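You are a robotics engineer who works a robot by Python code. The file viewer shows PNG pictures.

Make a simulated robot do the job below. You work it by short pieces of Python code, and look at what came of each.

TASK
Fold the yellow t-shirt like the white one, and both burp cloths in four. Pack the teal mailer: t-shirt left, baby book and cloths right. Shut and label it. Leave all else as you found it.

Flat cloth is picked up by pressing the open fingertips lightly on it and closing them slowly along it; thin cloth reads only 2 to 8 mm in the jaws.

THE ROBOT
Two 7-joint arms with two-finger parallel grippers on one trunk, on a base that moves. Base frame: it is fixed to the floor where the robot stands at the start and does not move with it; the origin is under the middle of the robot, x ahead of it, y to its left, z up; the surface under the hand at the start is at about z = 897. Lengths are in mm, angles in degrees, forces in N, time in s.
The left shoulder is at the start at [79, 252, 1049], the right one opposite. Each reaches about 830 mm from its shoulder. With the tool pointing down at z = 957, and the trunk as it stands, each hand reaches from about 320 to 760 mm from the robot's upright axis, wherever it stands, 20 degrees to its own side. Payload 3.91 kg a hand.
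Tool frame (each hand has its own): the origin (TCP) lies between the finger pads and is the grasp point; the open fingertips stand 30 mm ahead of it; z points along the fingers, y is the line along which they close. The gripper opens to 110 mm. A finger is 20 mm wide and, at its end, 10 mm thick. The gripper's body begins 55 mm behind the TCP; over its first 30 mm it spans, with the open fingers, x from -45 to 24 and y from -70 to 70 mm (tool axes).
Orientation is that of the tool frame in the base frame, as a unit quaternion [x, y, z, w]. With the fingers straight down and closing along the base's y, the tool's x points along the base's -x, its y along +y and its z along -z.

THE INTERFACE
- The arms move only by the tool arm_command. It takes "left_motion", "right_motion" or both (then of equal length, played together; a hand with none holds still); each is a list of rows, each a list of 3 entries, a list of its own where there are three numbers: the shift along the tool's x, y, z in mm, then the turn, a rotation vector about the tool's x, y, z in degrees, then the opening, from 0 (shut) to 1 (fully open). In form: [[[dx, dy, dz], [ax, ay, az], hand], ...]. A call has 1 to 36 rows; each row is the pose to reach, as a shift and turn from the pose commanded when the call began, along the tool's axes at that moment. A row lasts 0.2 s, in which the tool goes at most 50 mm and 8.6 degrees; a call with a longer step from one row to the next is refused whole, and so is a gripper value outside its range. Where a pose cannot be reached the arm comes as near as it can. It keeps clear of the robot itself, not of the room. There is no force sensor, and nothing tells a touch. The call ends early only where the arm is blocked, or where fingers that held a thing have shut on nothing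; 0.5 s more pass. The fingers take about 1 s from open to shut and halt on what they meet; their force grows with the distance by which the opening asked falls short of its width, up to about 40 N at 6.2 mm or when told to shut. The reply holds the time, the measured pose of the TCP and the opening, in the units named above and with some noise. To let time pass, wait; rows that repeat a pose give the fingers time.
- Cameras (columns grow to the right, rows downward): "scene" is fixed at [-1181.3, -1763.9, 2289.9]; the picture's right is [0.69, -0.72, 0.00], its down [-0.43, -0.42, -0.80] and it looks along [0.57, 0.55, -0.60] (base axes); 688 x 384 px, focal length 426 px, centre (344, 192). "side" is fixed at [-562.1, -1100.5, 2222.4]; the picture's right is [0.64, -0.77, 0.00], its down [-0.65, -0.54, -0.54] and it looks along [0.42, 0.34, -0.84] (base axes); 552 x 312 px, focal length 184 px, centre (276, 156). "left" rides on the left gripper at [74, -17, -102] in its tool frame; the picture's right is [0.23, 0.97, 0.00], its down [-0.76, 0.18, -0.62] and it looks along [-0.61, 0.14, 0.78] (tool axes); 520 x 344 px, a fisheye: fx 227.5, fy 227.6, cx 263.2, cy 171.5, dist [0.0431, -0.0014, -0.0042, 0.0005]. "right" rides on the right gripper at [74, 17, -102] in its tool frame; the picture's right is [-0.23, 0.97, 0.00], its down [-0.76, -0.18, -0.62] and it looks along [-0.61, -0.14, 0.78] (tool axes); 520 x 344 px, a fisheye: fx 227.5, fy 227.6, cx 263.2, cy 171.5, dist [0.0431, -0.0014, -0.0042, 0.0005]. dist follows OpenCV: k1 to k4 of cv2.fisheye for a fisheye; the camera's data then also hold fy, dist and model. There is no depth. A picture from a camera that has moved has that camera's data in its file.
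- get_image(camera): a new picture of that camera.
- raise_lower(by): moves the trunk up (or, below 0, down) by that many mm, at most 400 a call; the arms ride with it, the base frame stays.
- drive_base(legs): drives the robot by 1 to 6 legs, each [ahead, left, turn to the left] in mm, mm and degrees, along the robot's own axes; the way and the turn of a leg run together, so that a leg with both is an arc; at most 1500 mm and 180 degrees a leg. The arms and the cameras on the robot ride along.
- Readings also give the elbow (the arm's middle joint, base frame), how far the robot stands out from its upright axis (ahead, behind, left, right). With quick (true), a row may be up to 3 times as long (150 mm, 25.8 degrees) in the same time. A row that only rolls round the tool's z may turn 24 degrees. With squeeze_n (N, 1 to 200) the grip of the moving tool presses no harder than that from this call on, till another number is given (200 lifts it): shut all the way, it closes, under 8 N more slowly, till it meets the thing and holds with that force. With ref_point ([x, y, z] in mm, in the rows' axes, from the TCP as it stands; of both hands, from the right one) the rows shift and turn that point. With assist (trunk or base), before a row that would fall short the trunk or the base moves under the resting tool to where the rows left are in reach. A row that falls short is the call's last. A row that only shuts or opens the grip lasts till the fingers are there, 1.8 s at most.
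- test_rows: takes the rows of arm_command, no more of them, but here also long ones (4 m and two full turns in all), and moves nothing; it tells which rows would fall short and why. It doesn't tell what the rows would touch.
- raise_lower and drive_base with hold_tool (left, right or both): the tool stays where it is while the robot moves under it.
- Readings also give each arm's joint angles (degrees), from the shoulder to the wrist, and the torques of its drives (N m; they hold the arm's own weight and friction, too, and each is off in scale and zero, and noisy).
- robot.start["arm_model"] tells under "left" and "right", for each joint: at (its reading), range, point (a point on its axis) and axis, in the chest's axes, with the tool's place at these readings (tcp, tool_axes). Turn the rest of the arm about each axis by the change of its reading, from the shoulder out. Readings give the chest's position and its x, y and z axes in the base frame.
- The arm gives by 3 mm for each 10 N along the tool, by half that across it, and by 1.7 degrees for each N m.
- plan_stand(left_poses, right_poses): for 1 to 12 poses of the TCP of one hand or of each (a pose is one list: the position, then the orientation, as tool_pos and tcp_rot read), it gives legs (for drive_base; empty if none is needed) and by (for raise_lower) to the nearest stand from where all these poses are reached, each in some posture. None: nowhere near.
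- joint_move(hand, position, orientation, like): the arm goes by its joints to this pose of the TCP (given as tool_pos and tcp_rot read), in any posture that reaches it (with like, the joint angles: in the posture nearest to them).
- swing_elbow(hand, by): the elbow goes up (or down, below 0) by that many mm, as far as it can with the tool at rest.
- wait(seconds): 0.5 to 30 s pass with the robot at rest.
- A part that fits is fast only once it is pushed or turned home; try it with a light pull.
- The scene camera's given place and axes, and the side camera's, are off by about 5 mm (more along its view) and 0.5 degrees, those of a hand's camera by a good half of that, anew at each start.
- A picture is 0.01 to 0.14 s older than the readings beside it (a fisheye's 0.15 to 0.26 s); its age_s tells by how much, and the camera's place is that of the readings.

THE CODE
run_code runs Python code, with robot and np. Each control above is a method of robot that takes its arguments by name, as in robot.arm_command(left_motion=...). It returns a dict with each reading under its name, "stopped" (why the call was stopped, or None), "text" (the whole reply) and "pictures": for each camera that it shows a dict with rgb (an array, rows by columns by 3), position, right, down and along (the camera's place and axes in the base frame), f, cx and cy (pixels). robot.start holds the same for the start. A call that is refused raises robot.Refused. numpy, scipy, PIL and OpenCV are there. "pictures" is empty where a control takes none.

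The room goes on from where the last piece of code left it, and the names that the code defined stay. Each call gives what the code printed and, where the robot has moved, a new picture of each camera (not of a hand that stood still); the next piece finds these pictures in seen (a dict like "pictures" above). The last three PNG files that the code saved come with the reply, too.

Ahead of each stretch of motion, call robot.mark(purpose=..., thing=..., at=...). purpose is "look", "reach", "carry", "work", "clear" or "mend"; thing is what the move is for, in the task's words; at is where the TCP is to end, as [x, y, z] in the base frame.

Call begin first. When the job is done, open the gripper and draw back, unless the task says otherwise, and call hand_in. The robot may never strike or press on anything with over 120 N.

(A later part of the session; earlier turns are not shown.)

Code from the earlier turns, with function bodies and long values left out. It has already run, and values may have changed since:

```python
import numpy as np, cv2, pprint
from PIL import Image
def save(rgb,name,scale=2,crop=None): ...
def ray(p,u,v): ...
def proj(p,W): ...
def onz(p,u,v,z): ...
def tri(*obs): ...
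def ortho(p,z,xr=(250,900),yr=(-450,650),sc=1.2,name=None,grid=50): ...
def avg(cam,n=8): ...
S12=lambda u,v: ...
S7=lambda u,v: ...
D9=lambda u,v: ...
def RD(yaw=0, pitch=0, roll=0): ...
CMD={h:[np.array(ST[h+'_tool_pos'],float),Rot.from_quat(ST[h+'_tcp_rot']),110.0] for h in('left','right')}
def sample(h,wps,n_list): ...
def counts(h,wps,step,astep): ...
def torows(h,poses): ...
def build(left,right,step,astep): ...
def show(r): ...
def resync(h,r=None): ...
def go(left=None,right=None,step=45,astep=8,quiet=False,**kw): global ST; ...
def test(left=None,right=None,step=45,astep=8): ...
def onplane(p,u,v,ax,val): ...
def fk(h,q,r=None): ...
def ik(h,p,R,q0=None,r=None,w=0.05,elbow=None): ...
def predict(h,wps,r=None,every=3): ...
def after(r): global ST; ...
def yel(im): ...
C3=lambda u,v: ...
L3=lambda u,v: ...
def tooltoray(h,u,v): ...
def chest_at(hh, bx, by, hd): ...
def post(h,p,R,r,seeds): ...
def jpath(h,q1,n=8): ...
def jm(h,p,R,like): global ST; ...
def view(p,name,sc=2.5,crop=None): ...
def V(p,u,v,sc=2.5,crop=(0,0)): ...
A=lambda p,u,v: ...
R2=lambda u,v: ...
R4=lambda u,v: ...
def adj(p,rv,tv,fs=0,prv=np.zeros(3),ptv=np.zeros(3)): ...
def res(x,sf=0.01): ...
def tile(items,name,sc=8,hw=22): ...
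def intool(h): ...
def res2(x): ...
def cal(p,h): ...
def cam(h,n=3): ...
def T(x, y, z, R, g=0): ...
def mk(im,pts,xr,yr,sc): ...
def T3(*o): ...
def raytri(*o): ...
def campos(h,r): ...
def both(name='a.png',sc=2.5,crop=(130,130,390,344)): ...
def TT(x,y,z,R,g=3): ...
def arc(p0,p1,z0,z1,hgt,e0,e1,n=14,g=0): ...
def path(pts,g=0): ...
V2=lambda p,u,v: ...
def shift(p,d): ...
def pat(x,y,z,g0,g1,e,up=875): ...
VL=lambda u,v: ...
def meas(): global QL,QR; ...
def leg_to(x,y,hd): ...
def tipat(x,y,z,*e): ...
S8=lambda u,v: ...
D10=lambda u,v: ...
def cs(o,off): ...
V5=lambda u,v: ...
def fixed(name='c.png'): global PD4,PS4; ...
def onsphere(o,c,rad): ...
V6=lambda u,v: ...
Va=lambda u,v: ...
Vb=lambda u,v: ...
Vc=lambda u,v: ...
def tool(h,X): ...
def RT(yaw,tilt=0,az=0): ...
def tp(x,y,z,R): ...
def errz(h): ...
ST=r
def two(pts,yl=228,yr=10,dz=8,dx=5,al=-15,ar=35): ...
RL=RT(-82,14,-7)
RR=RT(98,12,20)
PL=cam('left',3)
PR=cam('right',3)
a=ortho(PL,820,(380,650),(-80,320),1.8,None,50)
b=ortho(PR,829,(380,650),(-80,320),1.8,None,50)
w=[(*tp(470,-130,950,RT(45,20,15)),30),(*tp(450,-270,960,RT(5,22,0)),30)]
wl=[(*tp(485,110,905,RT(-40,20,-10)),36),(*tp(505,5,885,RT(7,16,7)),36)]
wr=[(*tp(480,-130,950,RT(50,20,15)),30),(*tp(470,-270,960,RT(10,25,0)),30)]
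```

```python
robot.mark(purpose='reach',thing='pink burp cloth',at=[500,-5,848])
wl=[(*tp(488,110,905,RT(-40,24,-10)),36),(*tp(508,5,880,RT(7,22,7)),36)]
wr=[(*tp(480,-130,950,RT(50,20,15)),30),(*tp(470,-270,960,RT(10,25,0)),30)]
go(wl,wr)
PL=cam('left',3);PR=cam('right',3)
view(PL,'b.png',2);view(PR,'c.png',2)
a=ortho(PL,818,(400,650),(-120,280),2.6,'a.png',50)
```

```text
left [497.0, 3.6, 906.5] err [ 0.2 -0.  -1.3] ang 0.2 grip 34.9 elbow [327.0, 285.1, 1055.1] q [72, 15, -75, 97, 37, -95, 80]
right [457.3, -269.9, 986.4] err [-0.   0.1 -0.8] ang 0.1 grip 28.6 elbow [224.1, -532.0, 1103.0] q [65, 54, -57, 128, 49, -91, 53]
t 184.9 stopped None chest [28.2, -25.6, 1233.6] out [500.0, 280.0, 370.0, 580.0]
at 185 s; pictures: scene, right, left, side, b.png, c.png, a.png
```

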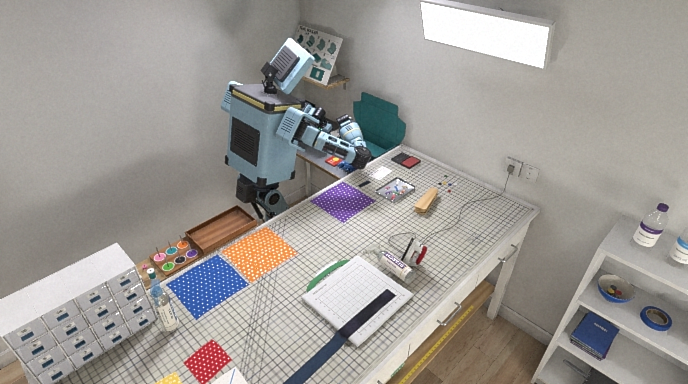

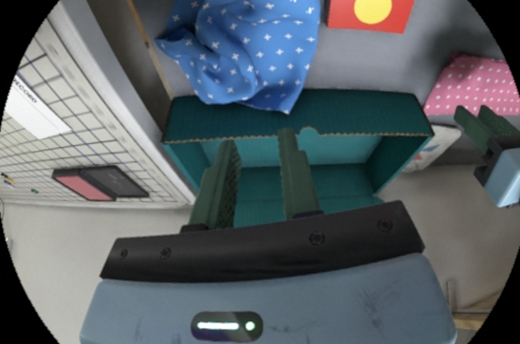

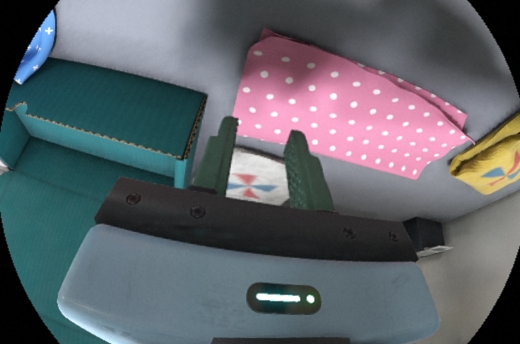

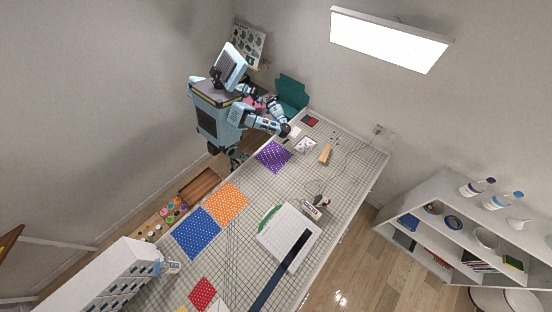

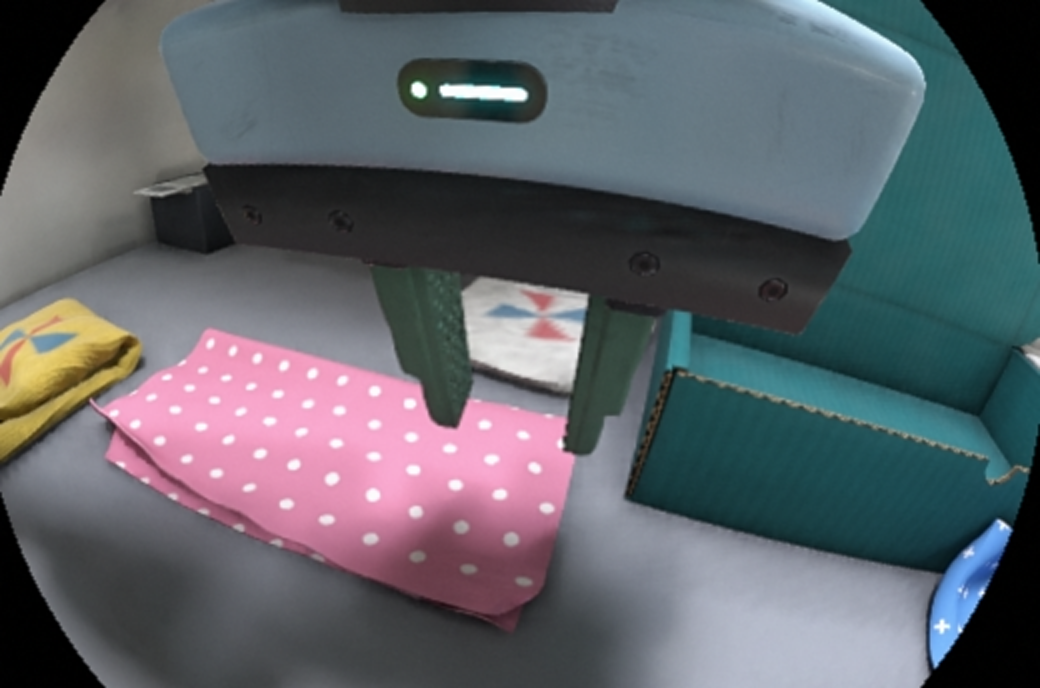

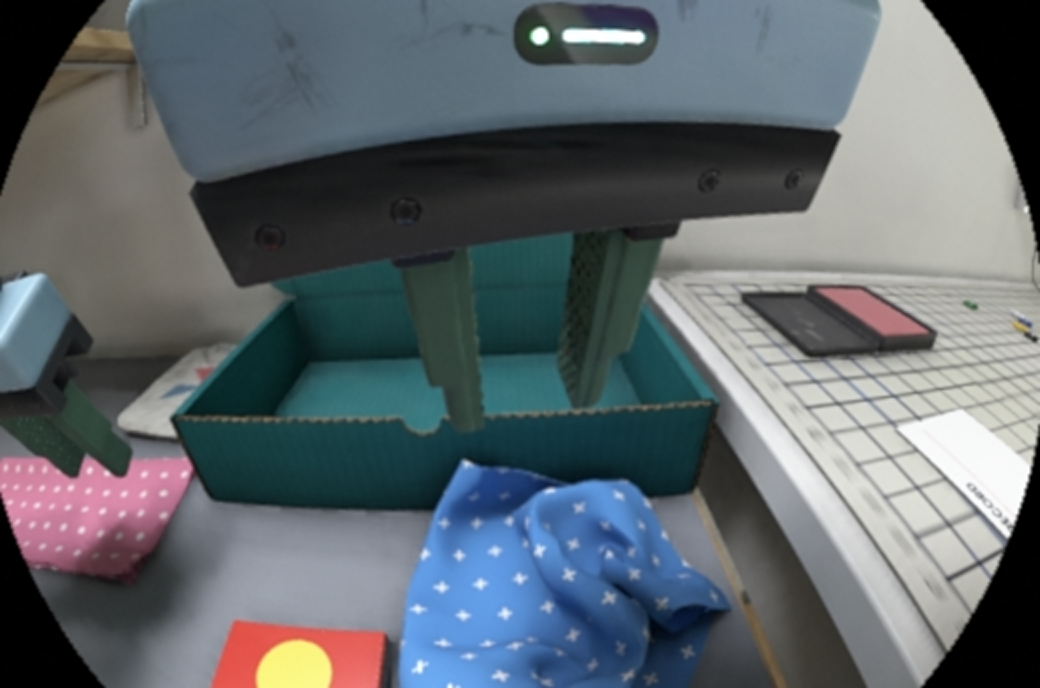

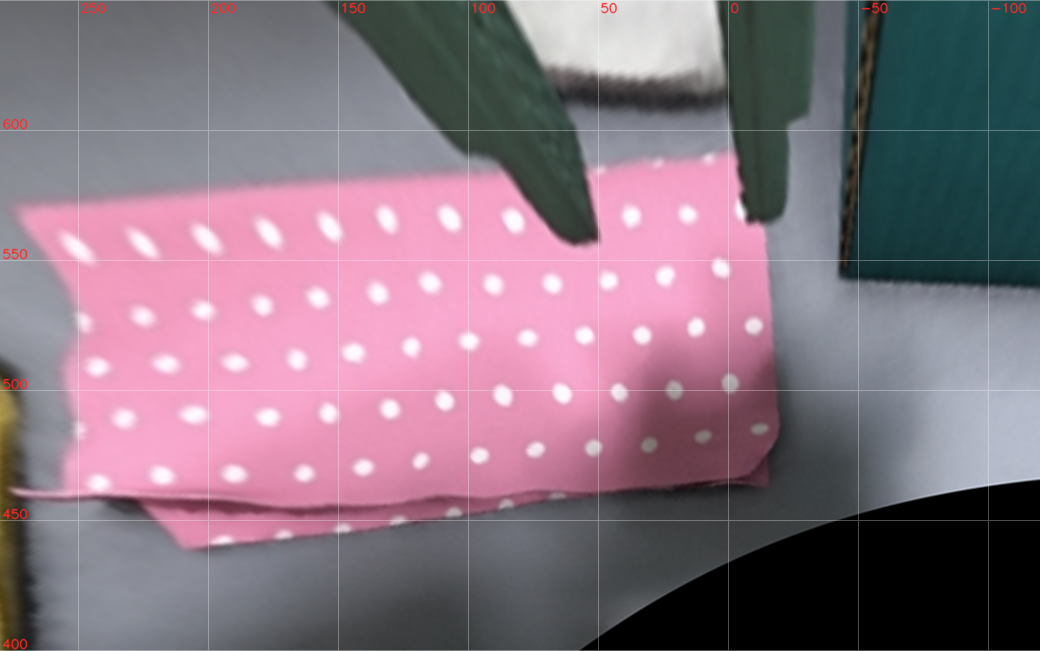

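```python
Rp=RT(7,6,7)
w=[(T(519,5,840,Rp,42),Rp,42,2),(T(519,5,816,Rp,42),Rp,42,3)]
go(w)
print(ST['left_joint torques'],errz('left'))
PL=cam('left',3);view(PL,'b.png',5,(170,150,370,300))
```

```text
left [515.5, 4.3, 849.6] err [-0.4 -0.3  2.8] ang 0.5 grip 42.0 elbow [325.0, 257.0, 1045.1] q [70, 10, -72, 77, 48, -90, 68]
right [456.3, -270.0, 986.4] err [-1.   0.  -0.8] ang 0.1 grip 28.6 elbow [224.1, -532.0, 1103.0] q [65, 54, -57, 128, 49, -91, 52]
t 186.2 stopped None chest [27.0, -25.8, 1233.8] out [540.0, 280.0, 360.0, 580.0]
[13.37, -2.45, 3.53, 2.51, 0.13, 0.51, -0.04] 2.771322737909145
at 186 s; pictures: scene, left, side, b.png
```

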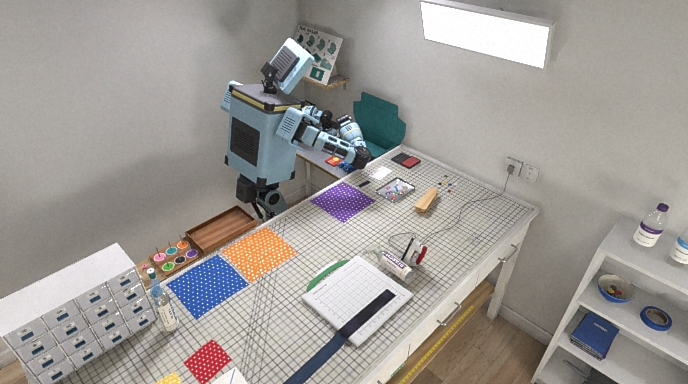

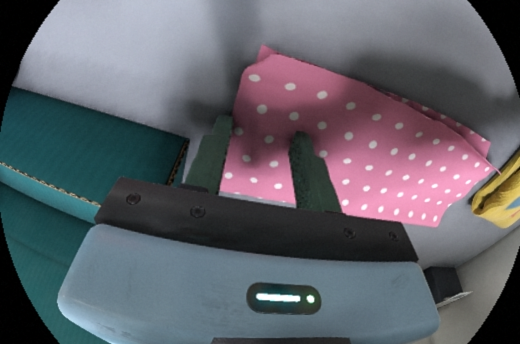

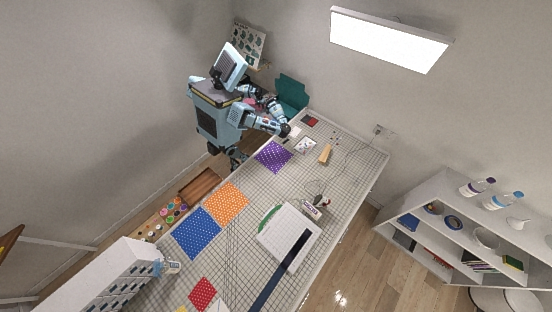

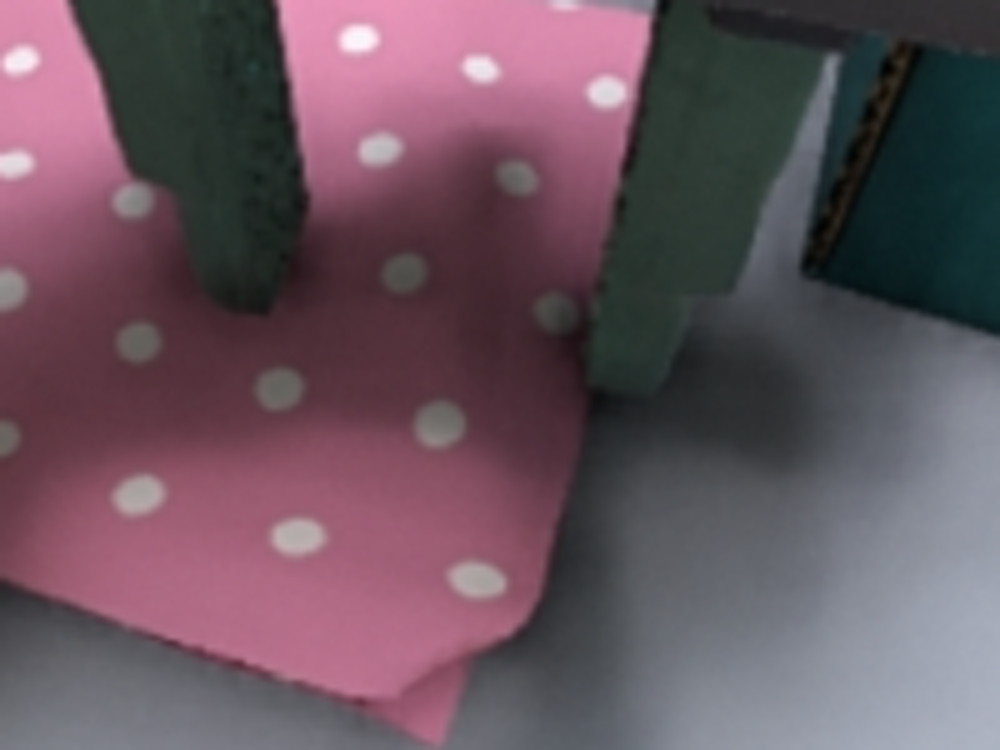

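```python
robot.mark(purpose='work',thing='pink burp cloth',at=[516,5,848])
p=CMD['left'][0].copy()
go([(p,Rp,0,10),(p,Rp,0,1)])
print(errz('left'))
PL=cam('left',3);view(PL,'b.png',4,(130,130,390,320))
```

```text
left [515.7, 3.5, 849.7] err [-0.2 -1.1  2.9] ang 0.4 grip 3.1 elbow [324.1, 258.2, 1044.1] q [70, 10, -71, 78, 48, -90, 68]
right [456.7, -270.1, 986.5] err [-0.6 -0.1 -0.7] ang 0.0 grip 28.6 elbow [224.1, -532.0, 1103.0] q [65, 54, -57, 128, 49, -91, 52]
t 190.8 stopped None chest [27.6, -25.9, 1233.5] out [540.0, 280.0, 360.0, 580.0]
2.8713227379091677
at 191 s; pictures: scene, left, side, b.png
```

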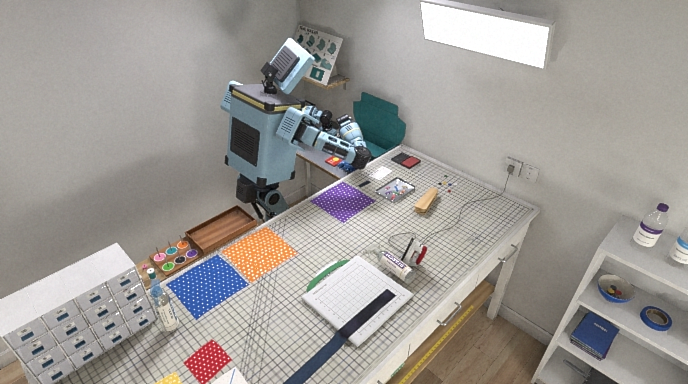

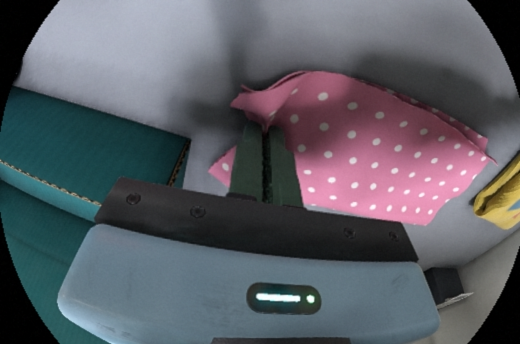

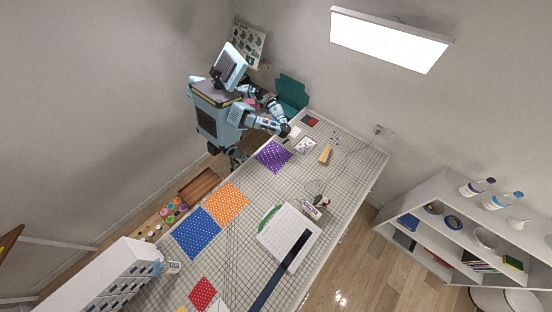

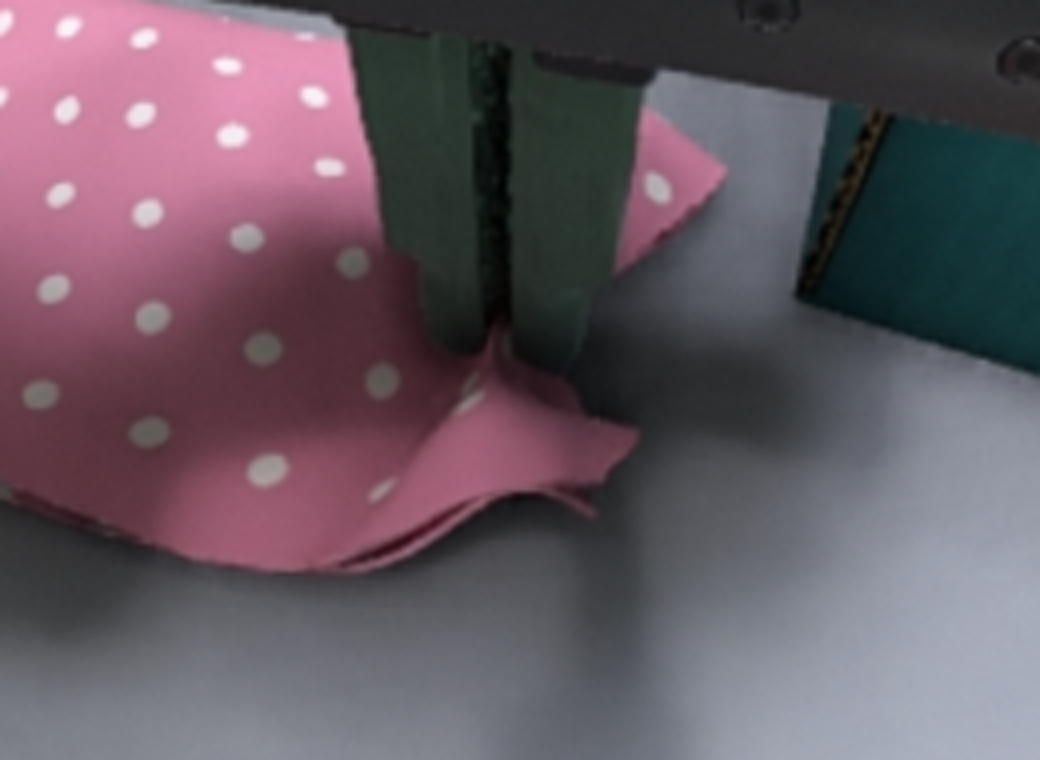

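```python
w=[(*tp(518,14,842,RT(7,8,0)),0,2),(*tp(515,42,875,RT(7,12,-15)),0,3)]
go(w)
PL=cam('left',3);PR=cam('right',3)
view(PL,'b.png',2);view(PR,'c.png',6,(0,120,150,320))
a=ortho(PL,819,(400,650),(-120,280),2.6,'a.png',50)
```

```text
left [508.9, 43.5, 903.9] err [-0.1 -0.1 -0.4] ang 0.3 grip 3.1 elbow [318.1, 320.0, 1056.2] q [70, 21, -68, 95, 49, -91, 71]
right [456.8, -270.3, 986.3] err [-0.5 -0.3 -0.9] ang 0.1 grip 28.6 elbow [224.0, -532.9, 1102.9] q [65, 54, -57, 128, 49, -91, 52]
t 192.3 stopped None chest [28.1, -25.9, 1233.5] out [520.0, 280.0, 420.0, 580.0]
at 192 s; pictures: scene, left, side, b.png, c.png, a.png
```

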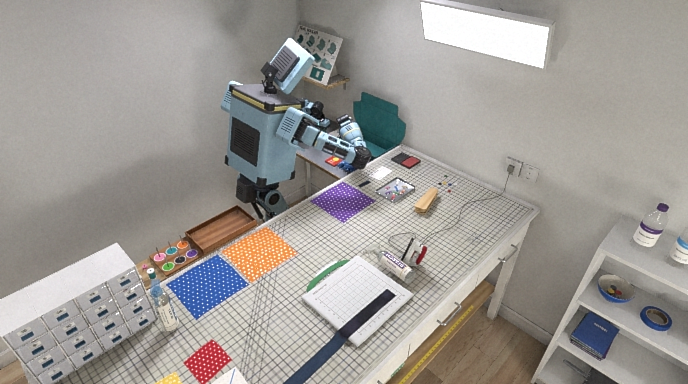

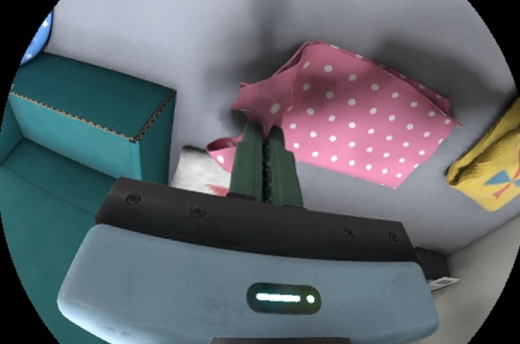

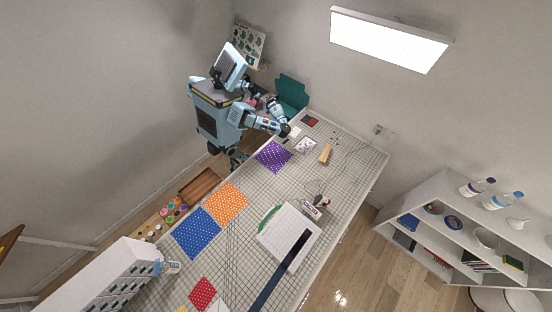

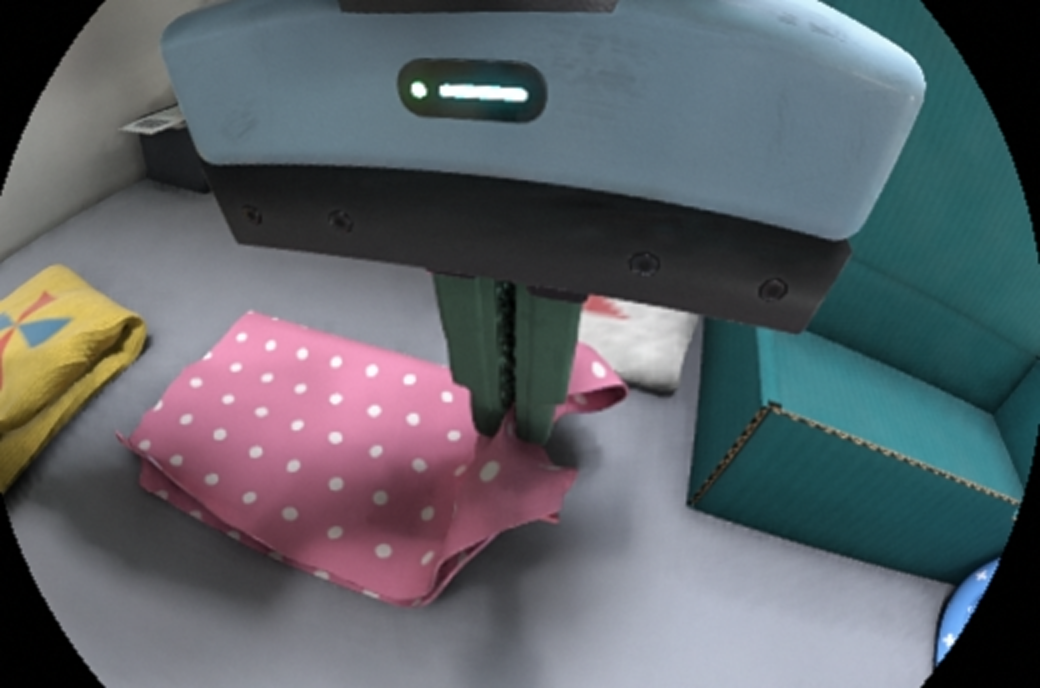

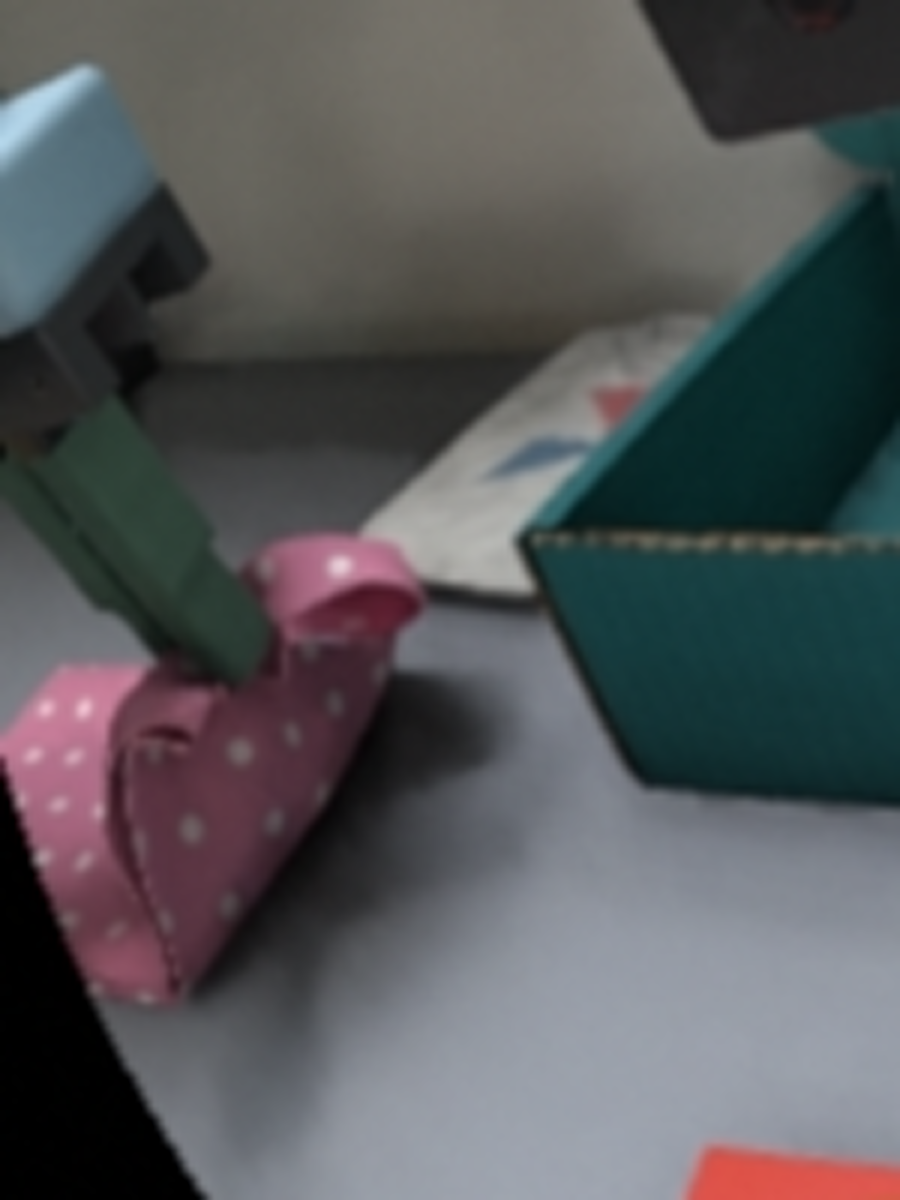

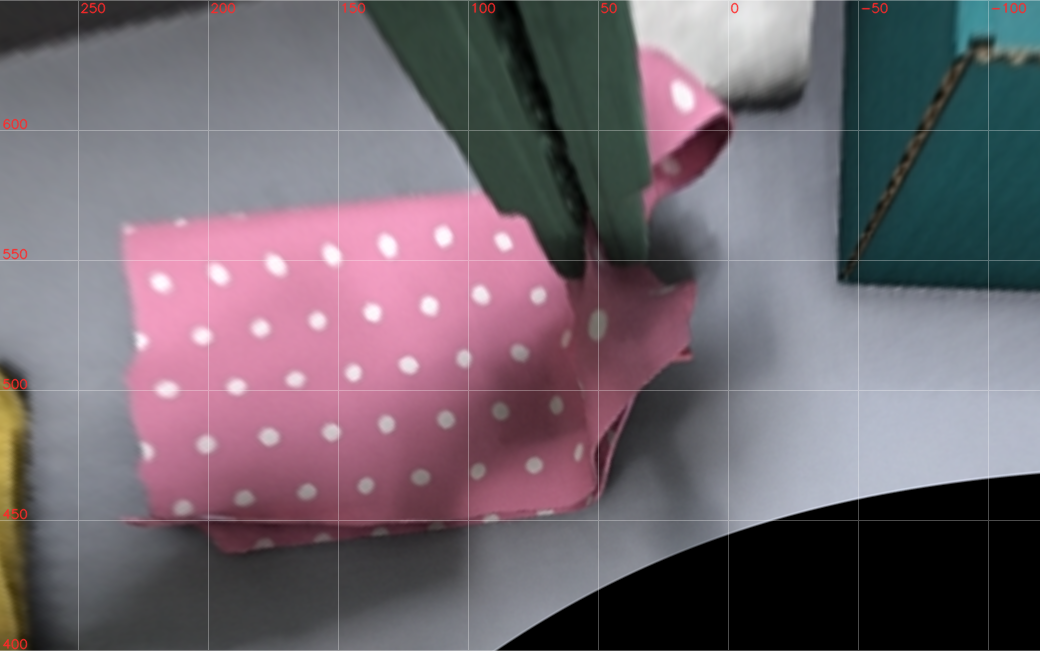

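```python
w=[(*tp(509,85,900,RT(7,20,-35)),0),(*tp(503,130,895,RT(7,28,-50)),0),(*tp(499,165,868,RT(7,35,-58)),0),(*tp(496,186,838,RT(7,38,-60)),0)]
predict('left',w,every=1)
print(robot.start['arm_model']['left'])
```

```text
0 [505.  67. 916.] err 0.0 0.0 [68, 27, -66, 101, 50, -88, 70] elbow [ 303.  354. 1056.] wrist [ 459.   91. 1099.]
1 [501.  91. 928.] err 0.0 0.0 [66, 33, -63, 107, 51, -84, 69] elbow [ 286.  386. 1057.] wrist [ 447.  128. 1107.]
2 [497. 116. 925.] err 0.0 0.0 [63, 39, -60, 109, 54, -78, 66] elbow [ 262.  416. 1057.] wrist [ 442.  169. 1099.]
3 [494. 141. 921.] err 0.0 0.0 [59, 45, -57, 111, 58, -70, 62] elbow [ 237.  443. 1059.] wrist [ 437.  209. 1089.]
4 [492. 160. 907.] err 0.0 0.0 [56, 48, -55, 110, 62, -63, 56] elbow [ 216.  459. 1059.] wrist [ 434.  241. 1069.]
5 [490. 180. 893.] err 0.0 0.0 [52, 52, -53, 107, 68, -57, 50] elbow [ 198.  472. 1060.] wrist [ 432.  272. 1048.]
6 [487. 202. 862.] err 0.0 0.0 [47, 54, -53, 103, 73, -50, 41] elbow [ 179.  480. 1056.] wrist [ 428.  303. 1011.]
{'at': [142.92, 18.15, -83.78, 89.47, 109.13, -102.44, 74.71], 'range': [[-66.0, 170.0], [-23.0, 147.0], [-147.0, 147.0], [2.0, 144.0], [-164.0, 164.0], [-115.0, 115.0], [-172.0, 172.0]], 'point': [[20.0, 182.0, 0.0], [20.0, 252.0, 0.0], [77.2, 283.1, 75.7], [213.7, 327.3, 261.7], [241.2, 244.4, 315.7], [263.3, 47.6, 382.4], [293.2, 47.9, 336.3]], 'axis': [[0.0, -1.0, 0.0], [-0.7978, 0.0, 0.603], [-0.573, -0.3115, -0.7581], [0.8134, -0.1029, -0.5725], [-0.1056, 0.9418, -0.3193], [-0.807, -0.2688, -0.5259], [-0.5447, -0.0054, 0.8386]], 'slides': [False, False, False, False, False, False, False], 'tcp': [366.8, 48.7, 223.1], 'tool_axes': [[-0.8386, -0.0052, -0.5447], [-0.0074, 1.0, 0.0017], [0.5447, 0.0054, -0.8386]]}
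at 192 s; pictures: none, as the robot has not moved
```

```python
go(w[:2],step=30)
r=robot.swing_elbow(hand='left',by=-85);ST=r;show(r)
predict('left',w[2:],every=1)
PL=cam('left',2);PR=cam('right',2)
view(PL,'b.png',2);view(PR,'c.png',6,(0,120,150,320))
```

```text
left [493.6, 140.8, 921.0] err [-0.3  0.  -0.5] ang 0.2 grip 2.9 elbow [237.0, 443.8, 1059.0] q [60, 45, -57, 111, 58, -70, 62]
right [456.7, -270.3, 986.3] err [-0.6 -0.3 -0.9] ang 0.1 grip 28.6 elbow [224.0, -532.9, 1102.0] q [65, 54, -57, 128, 49, -91, 52]
t 193.5 stopped None chest [28.2, -25.9, 1233.4] out [500.0, 280.0, 550.0, 580.0]
left [493.9, 140.6, 920.0] err [-0.  -0.2 -1.5] ang 0.1 grip 2.9 elbow [202.9, 375.0, 973.0] q [41, 29, -29, 110, 47, -89, 47]
right [456.8, -270.2, 986.1] err [-0.5 -0.2 -1.1] ang 0.0 grip 28.6 elbow [224.1, -531.9, 1102.9] q [65, 54, -57, 128, 49, -91, 52]
t 195.0 stopped None chest [28.0, -25.9, 1233.9] out [500.0, 280.0, 480.0, 580.0]
0 [492. 160. 907.] err 0.0 0.0 [37, 31, -25, 110, 51, -83, 43] elbow [182. 389. 970.] wrist [ 434.  241. 1069.]
1 [490. 180. 893.] err 0.0 0.0 [33, 33, -22, 107, 56, -78, 37] elbow [163. 400. 968.] wrist [ 432.  272. 1048.]
2 [487. 202. 862.] err 0.0 0.0 [29, 35, -19, 103, 61, -73, 29] elbow [141. 407. 964.] wrist [ 428.  303. 1011.]
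at 195 s; pictures: scene, left, side, b.png, c.png
```

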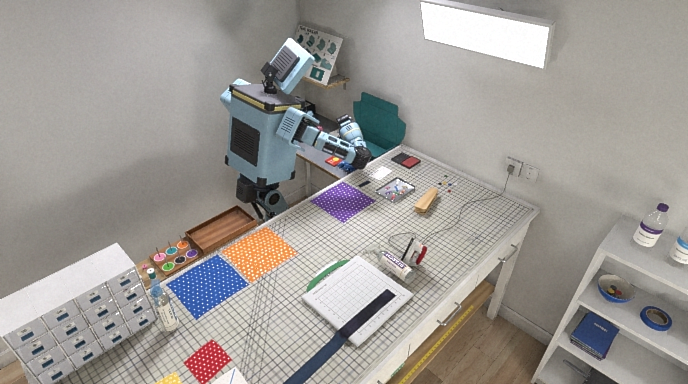

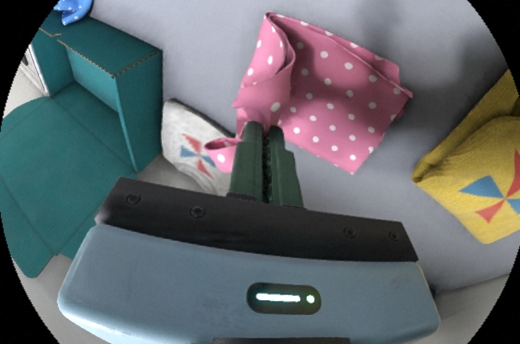

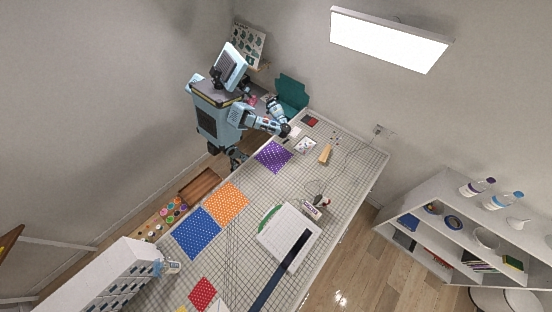

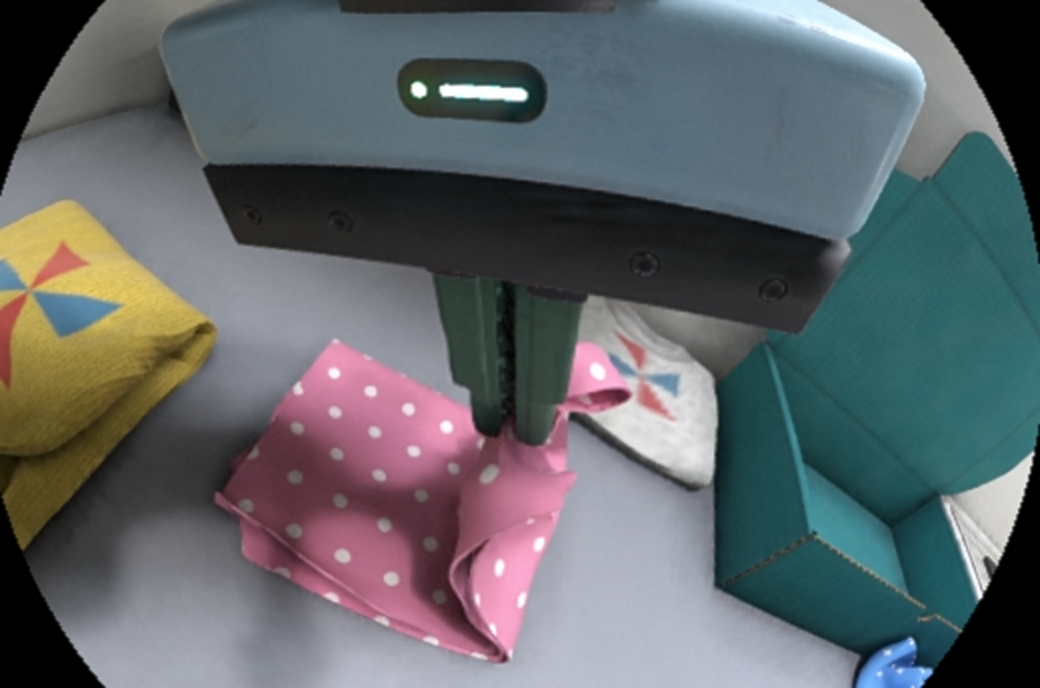

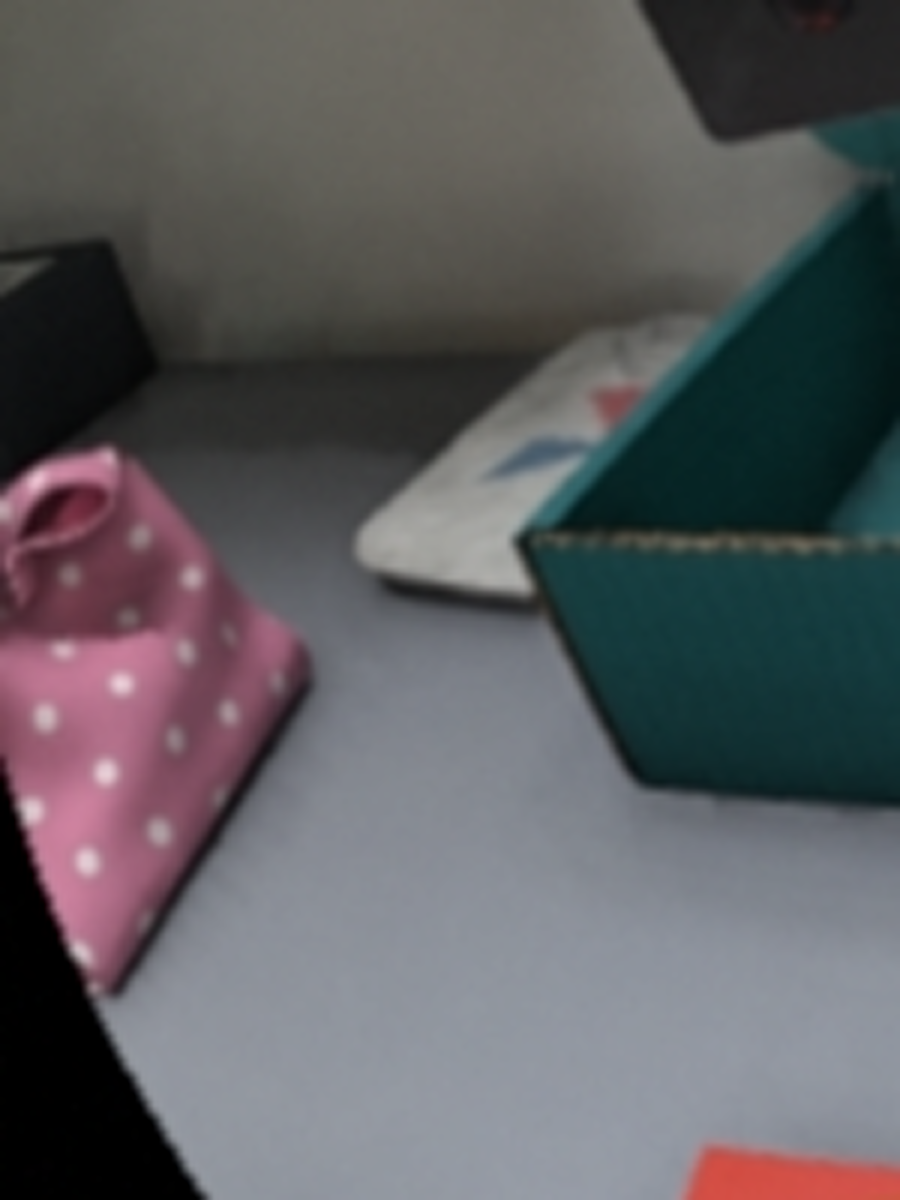

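```python
go(w[2:],step=25)
PL=cam('left',3)
view(PL,'b.png',3.5,(130,110,420,330))
a=ortho(PL,822,(400,620),(40,300),3.5,'a.png',50)
```

```text
left [486.3, 202.0, 861.1] err [-0.5  0.  -0.5] ang 0.2 grip 2.9 elbow [140.9, 409.1, 965.1] q [29, 35, -19, 103, 61, -72, 30]
right [456.7, -270.3, 986.2] err [-0.6 -0.3 -1. ] ang 0.0 grip 28.6 elbow [224.0, -533.0, 1103.1] q [65, 54, -57, 128, 49, -91, 52]
t 196.2 stopped None chest [27.9, -25.9, 1233.9] out [490.0, 280.0, 510.0, 580.0]
at 196 s; pictures: scene, left, side, b.png, a.png
```

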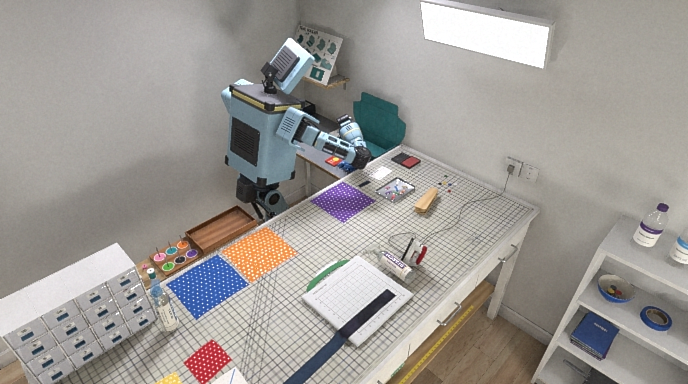

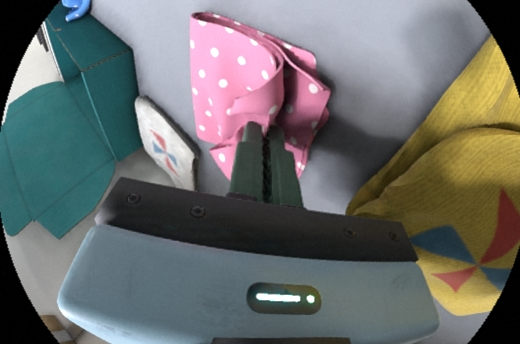

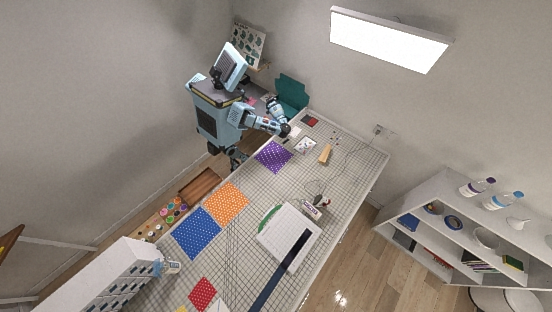

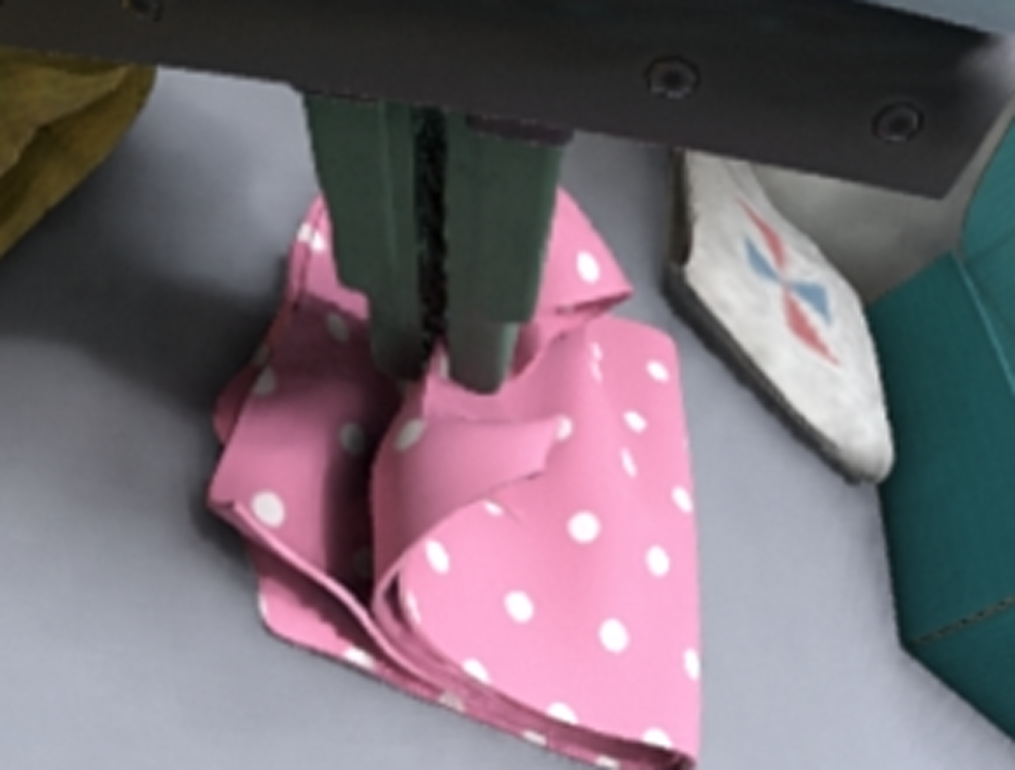

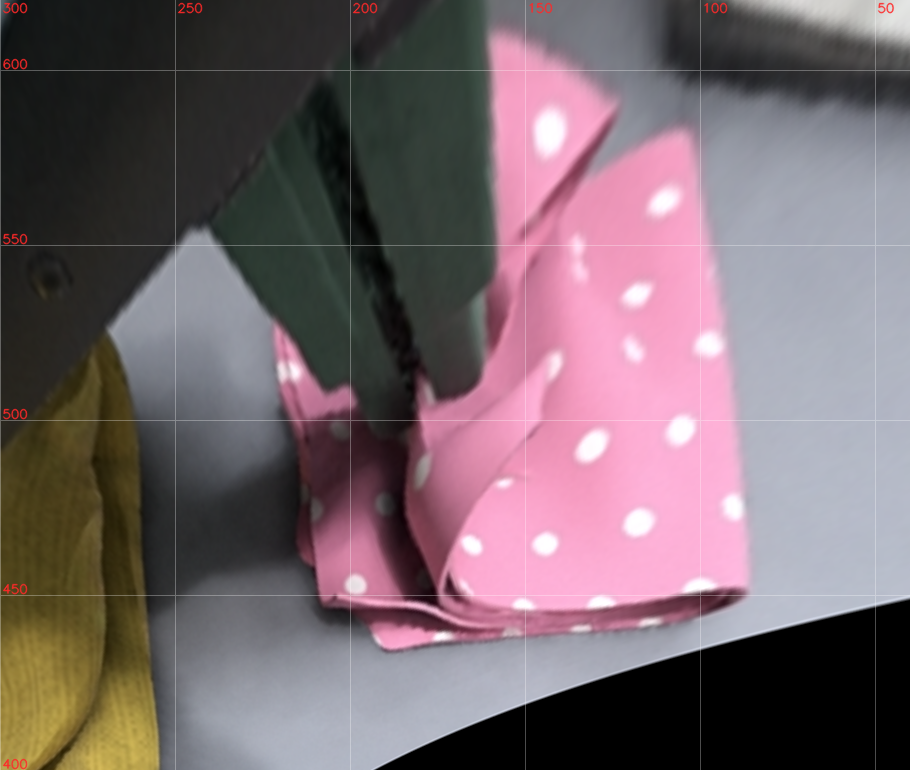

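```python
robot.mark(purpose='clear',thing='pink burp cloth',at=[485,235,900])
R1=RT(7,30,-55);R2=RT(7,18,-40)
w=[(T(496,189,831,R1,14),R1,14,3),(T(493,212,829,R2,16),R2,16,3),(T(490,236,829,R2,16),R2,16,3),(T(490,238,850,R2,16),R2,16,1),(*tp(495,200,895,RT(7,18,-10)),30,2)]
predict('left',w,every=3)
go(w)
PL=cam('left',3)
view(PL,'b.png',3.5,(130,110,420,330))
a=ortho(PL,824,(400,620),(40,300),3.5,'a.png',50)
```

```text
0 [487. 202. 862.] err 0.0 0.0 [30, 35, -21, 104, 58, -74, 32] elbow [147. 409. 967.] wrist [ 430.  295. 1017.]
3 [487. 207. 862.] err 0.0 0.0 [34, 35, -25, 105, 50, -81, 38] elbow [165. 407. 974.] wrist [ 435.  272. 1033.]
6 [485. 226. 861.] err 0.0 0.0 [37, 36, -29, 105, 45, -87, 40] elbow [176. 411. 982.] wrist [ 440.  264. 1042.]
9 [483. 244. 882.] err 0.0 0.0 [37, 39, -26, 107, 48, -89, 40] elbow [174. 425. 992.] wrist [ 438.  282. 1063.]
11 [486. 202. 924.] err 0.0 0.0 [44, 34, -33, 114, 38, -100, 49] elbow [209. 398. 992.] wrist [ 428.  212. 1104.]
left [485.3, 201.9, 922.9] err [-0.6  0.3 -0.6] ang 0.4 grip 29.8 elbow [207.9, 399.9, 993.1] q [44, 34, -34, 114, 38, -99, 49]
right [456.8, -270.2, 985.9] err [-0.5 -0.2 -1.3] ang 0.1 grip 28.6 elbow [224.1, -532.1, 1102.0] q [65, 54, -57, 128, 49, -91, 52]
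t 199.1 stopped None chest [27.9, -25.9, 1233.8] out [490.0, 280.0, 500.0, 580.0]
at 199 s; pictures: scene, left, side, b.png, a.png
```

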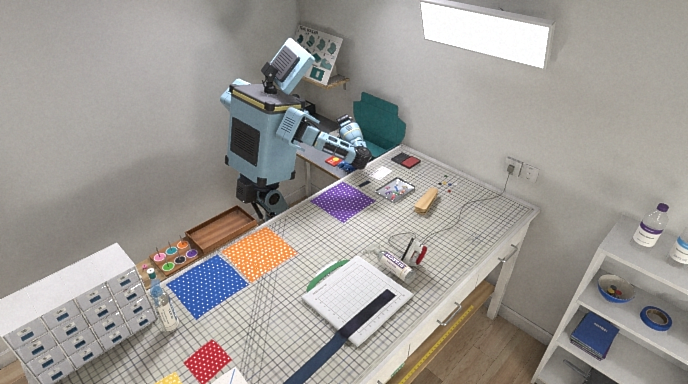

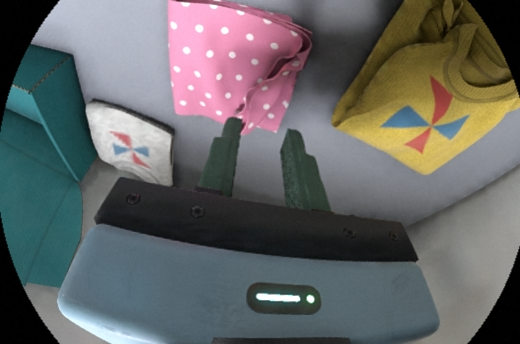

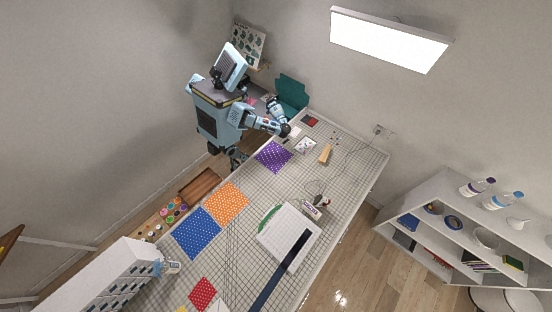

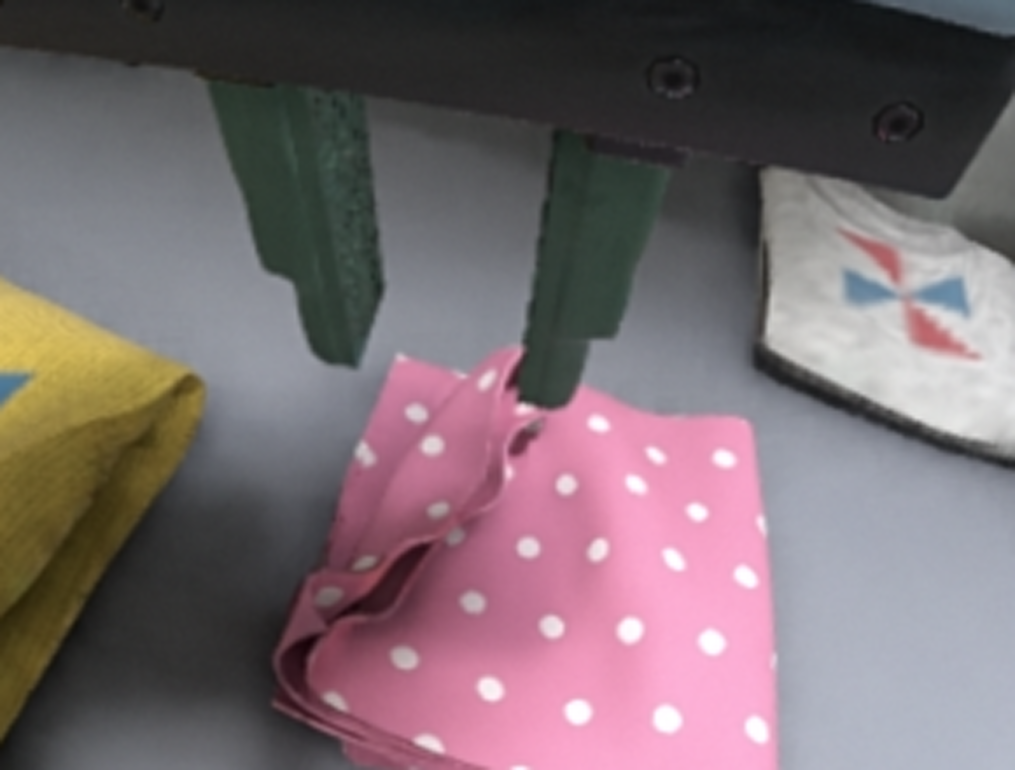

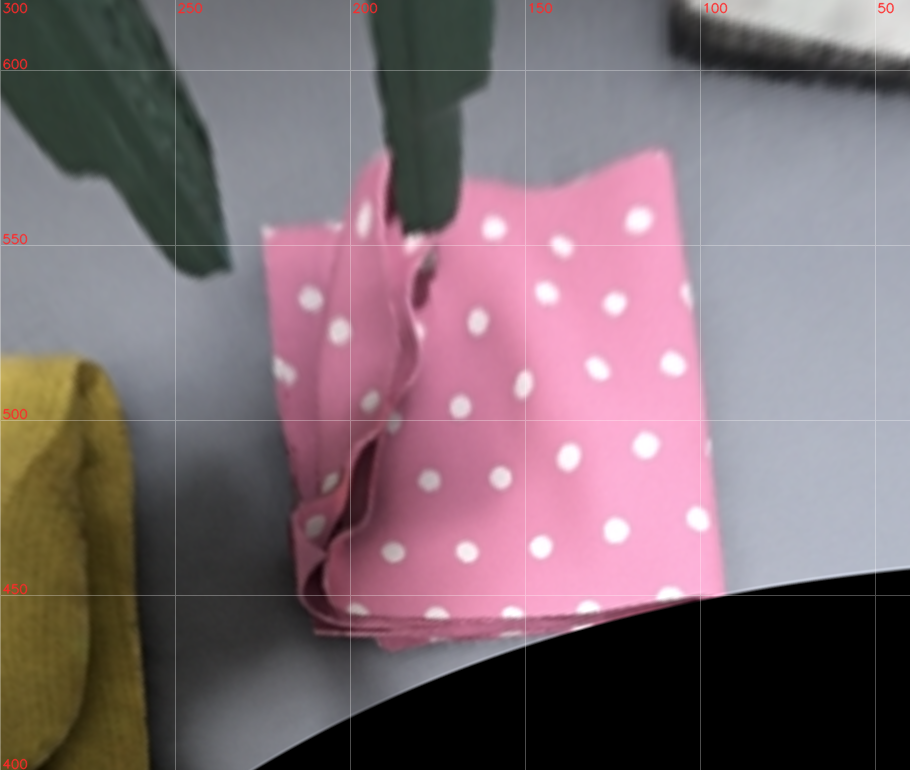

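```python
robot.mark(purpose='work',thing='pink burp cloth',at=[495,207,850])
R1=RT(-83,14,-60);R2=RT(-83,6,-83)
w=[(*tp(503,160,860,RT(-60,16,-30)),55),(T(505,160,829,R1,58),R1,58,2),(T(501,196,828,R1,58),R1,58,3),(T(499,208,825,R2,58),R2,58,2),(T(499,208,818,R2,58),R2,58,2)]
predict('left',w,every=3)
go(w)
PL=cam('left',3)
view(PL,'b.png',3.5,(110,110,420,330))
```

```text
0 [487. 197. 920.] err 0.0 0.0 [45, 35, -35, 113, 39, -98, 43] elbow [211. 402. 997.] wrist [ 430.  210. 1100.]
3 [490. 185. 908.] err 0.0 0.0 [48, 36, -41, 111, 43, -93, 23] elbow [ 219.  408. 1007.] wrist [ 436.  204. 1089.]
6 [494. 172. 897.] err 0.0 0.0 [51, 37, -46, 108, 46, -89, 3] elbow [ 229.  410. 1017.] wrist [ 444.  197. 1078.]
9 [498. 165. 880.] err 0.0 0.0 [54, 37, -51, 103, 51, -85, -19] elbow [ 239.  409. 1025.] wrist [ 459.  197. 1064.]
12 [500. 178. 863.] err 0.0 0.0 [55, 39, -52, 98, 58, -83, -39] elbow [ 240.  415. 1032.] wrist [ 477.  218. 1047.]
15 [498. 207. 859.] err 0.0 0.0 [56, 40, -52, 96, 60, -86, -41] elbow [ 239.  423. 1039.] wrist [ 485.  237. 1046.]
18 [499. 211. 849.] err 0.0 0.0 [58, 38, -54, 92, 59, -89, -42] elbow [ 248.  414. 1039.] wrist [ 496.  231. 1038.]
left [499.2, 210.0, 852.6] err [ 0.6 -1.1  3.8] ang 0.3 grip 58.0 elbow [249.1, 413.9, 1041.1] q [58, 38, -54, 92, 59, -89, -42]
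right [456.0, -270.8, 986.1] err [-1.3 -0.8 -1.1] ang 0.1 grip 28.6 elbow [223.2, -531.9, 1102.9] q [65, 54, -57, 128, 49, -91, 52]
t 203.2 stopped None chest [26.9, -26.5, 1233.8] out [540.0, 280.0, 520.0, 580.0]
at 203 s; pictures: scene, left, side, b.png
```

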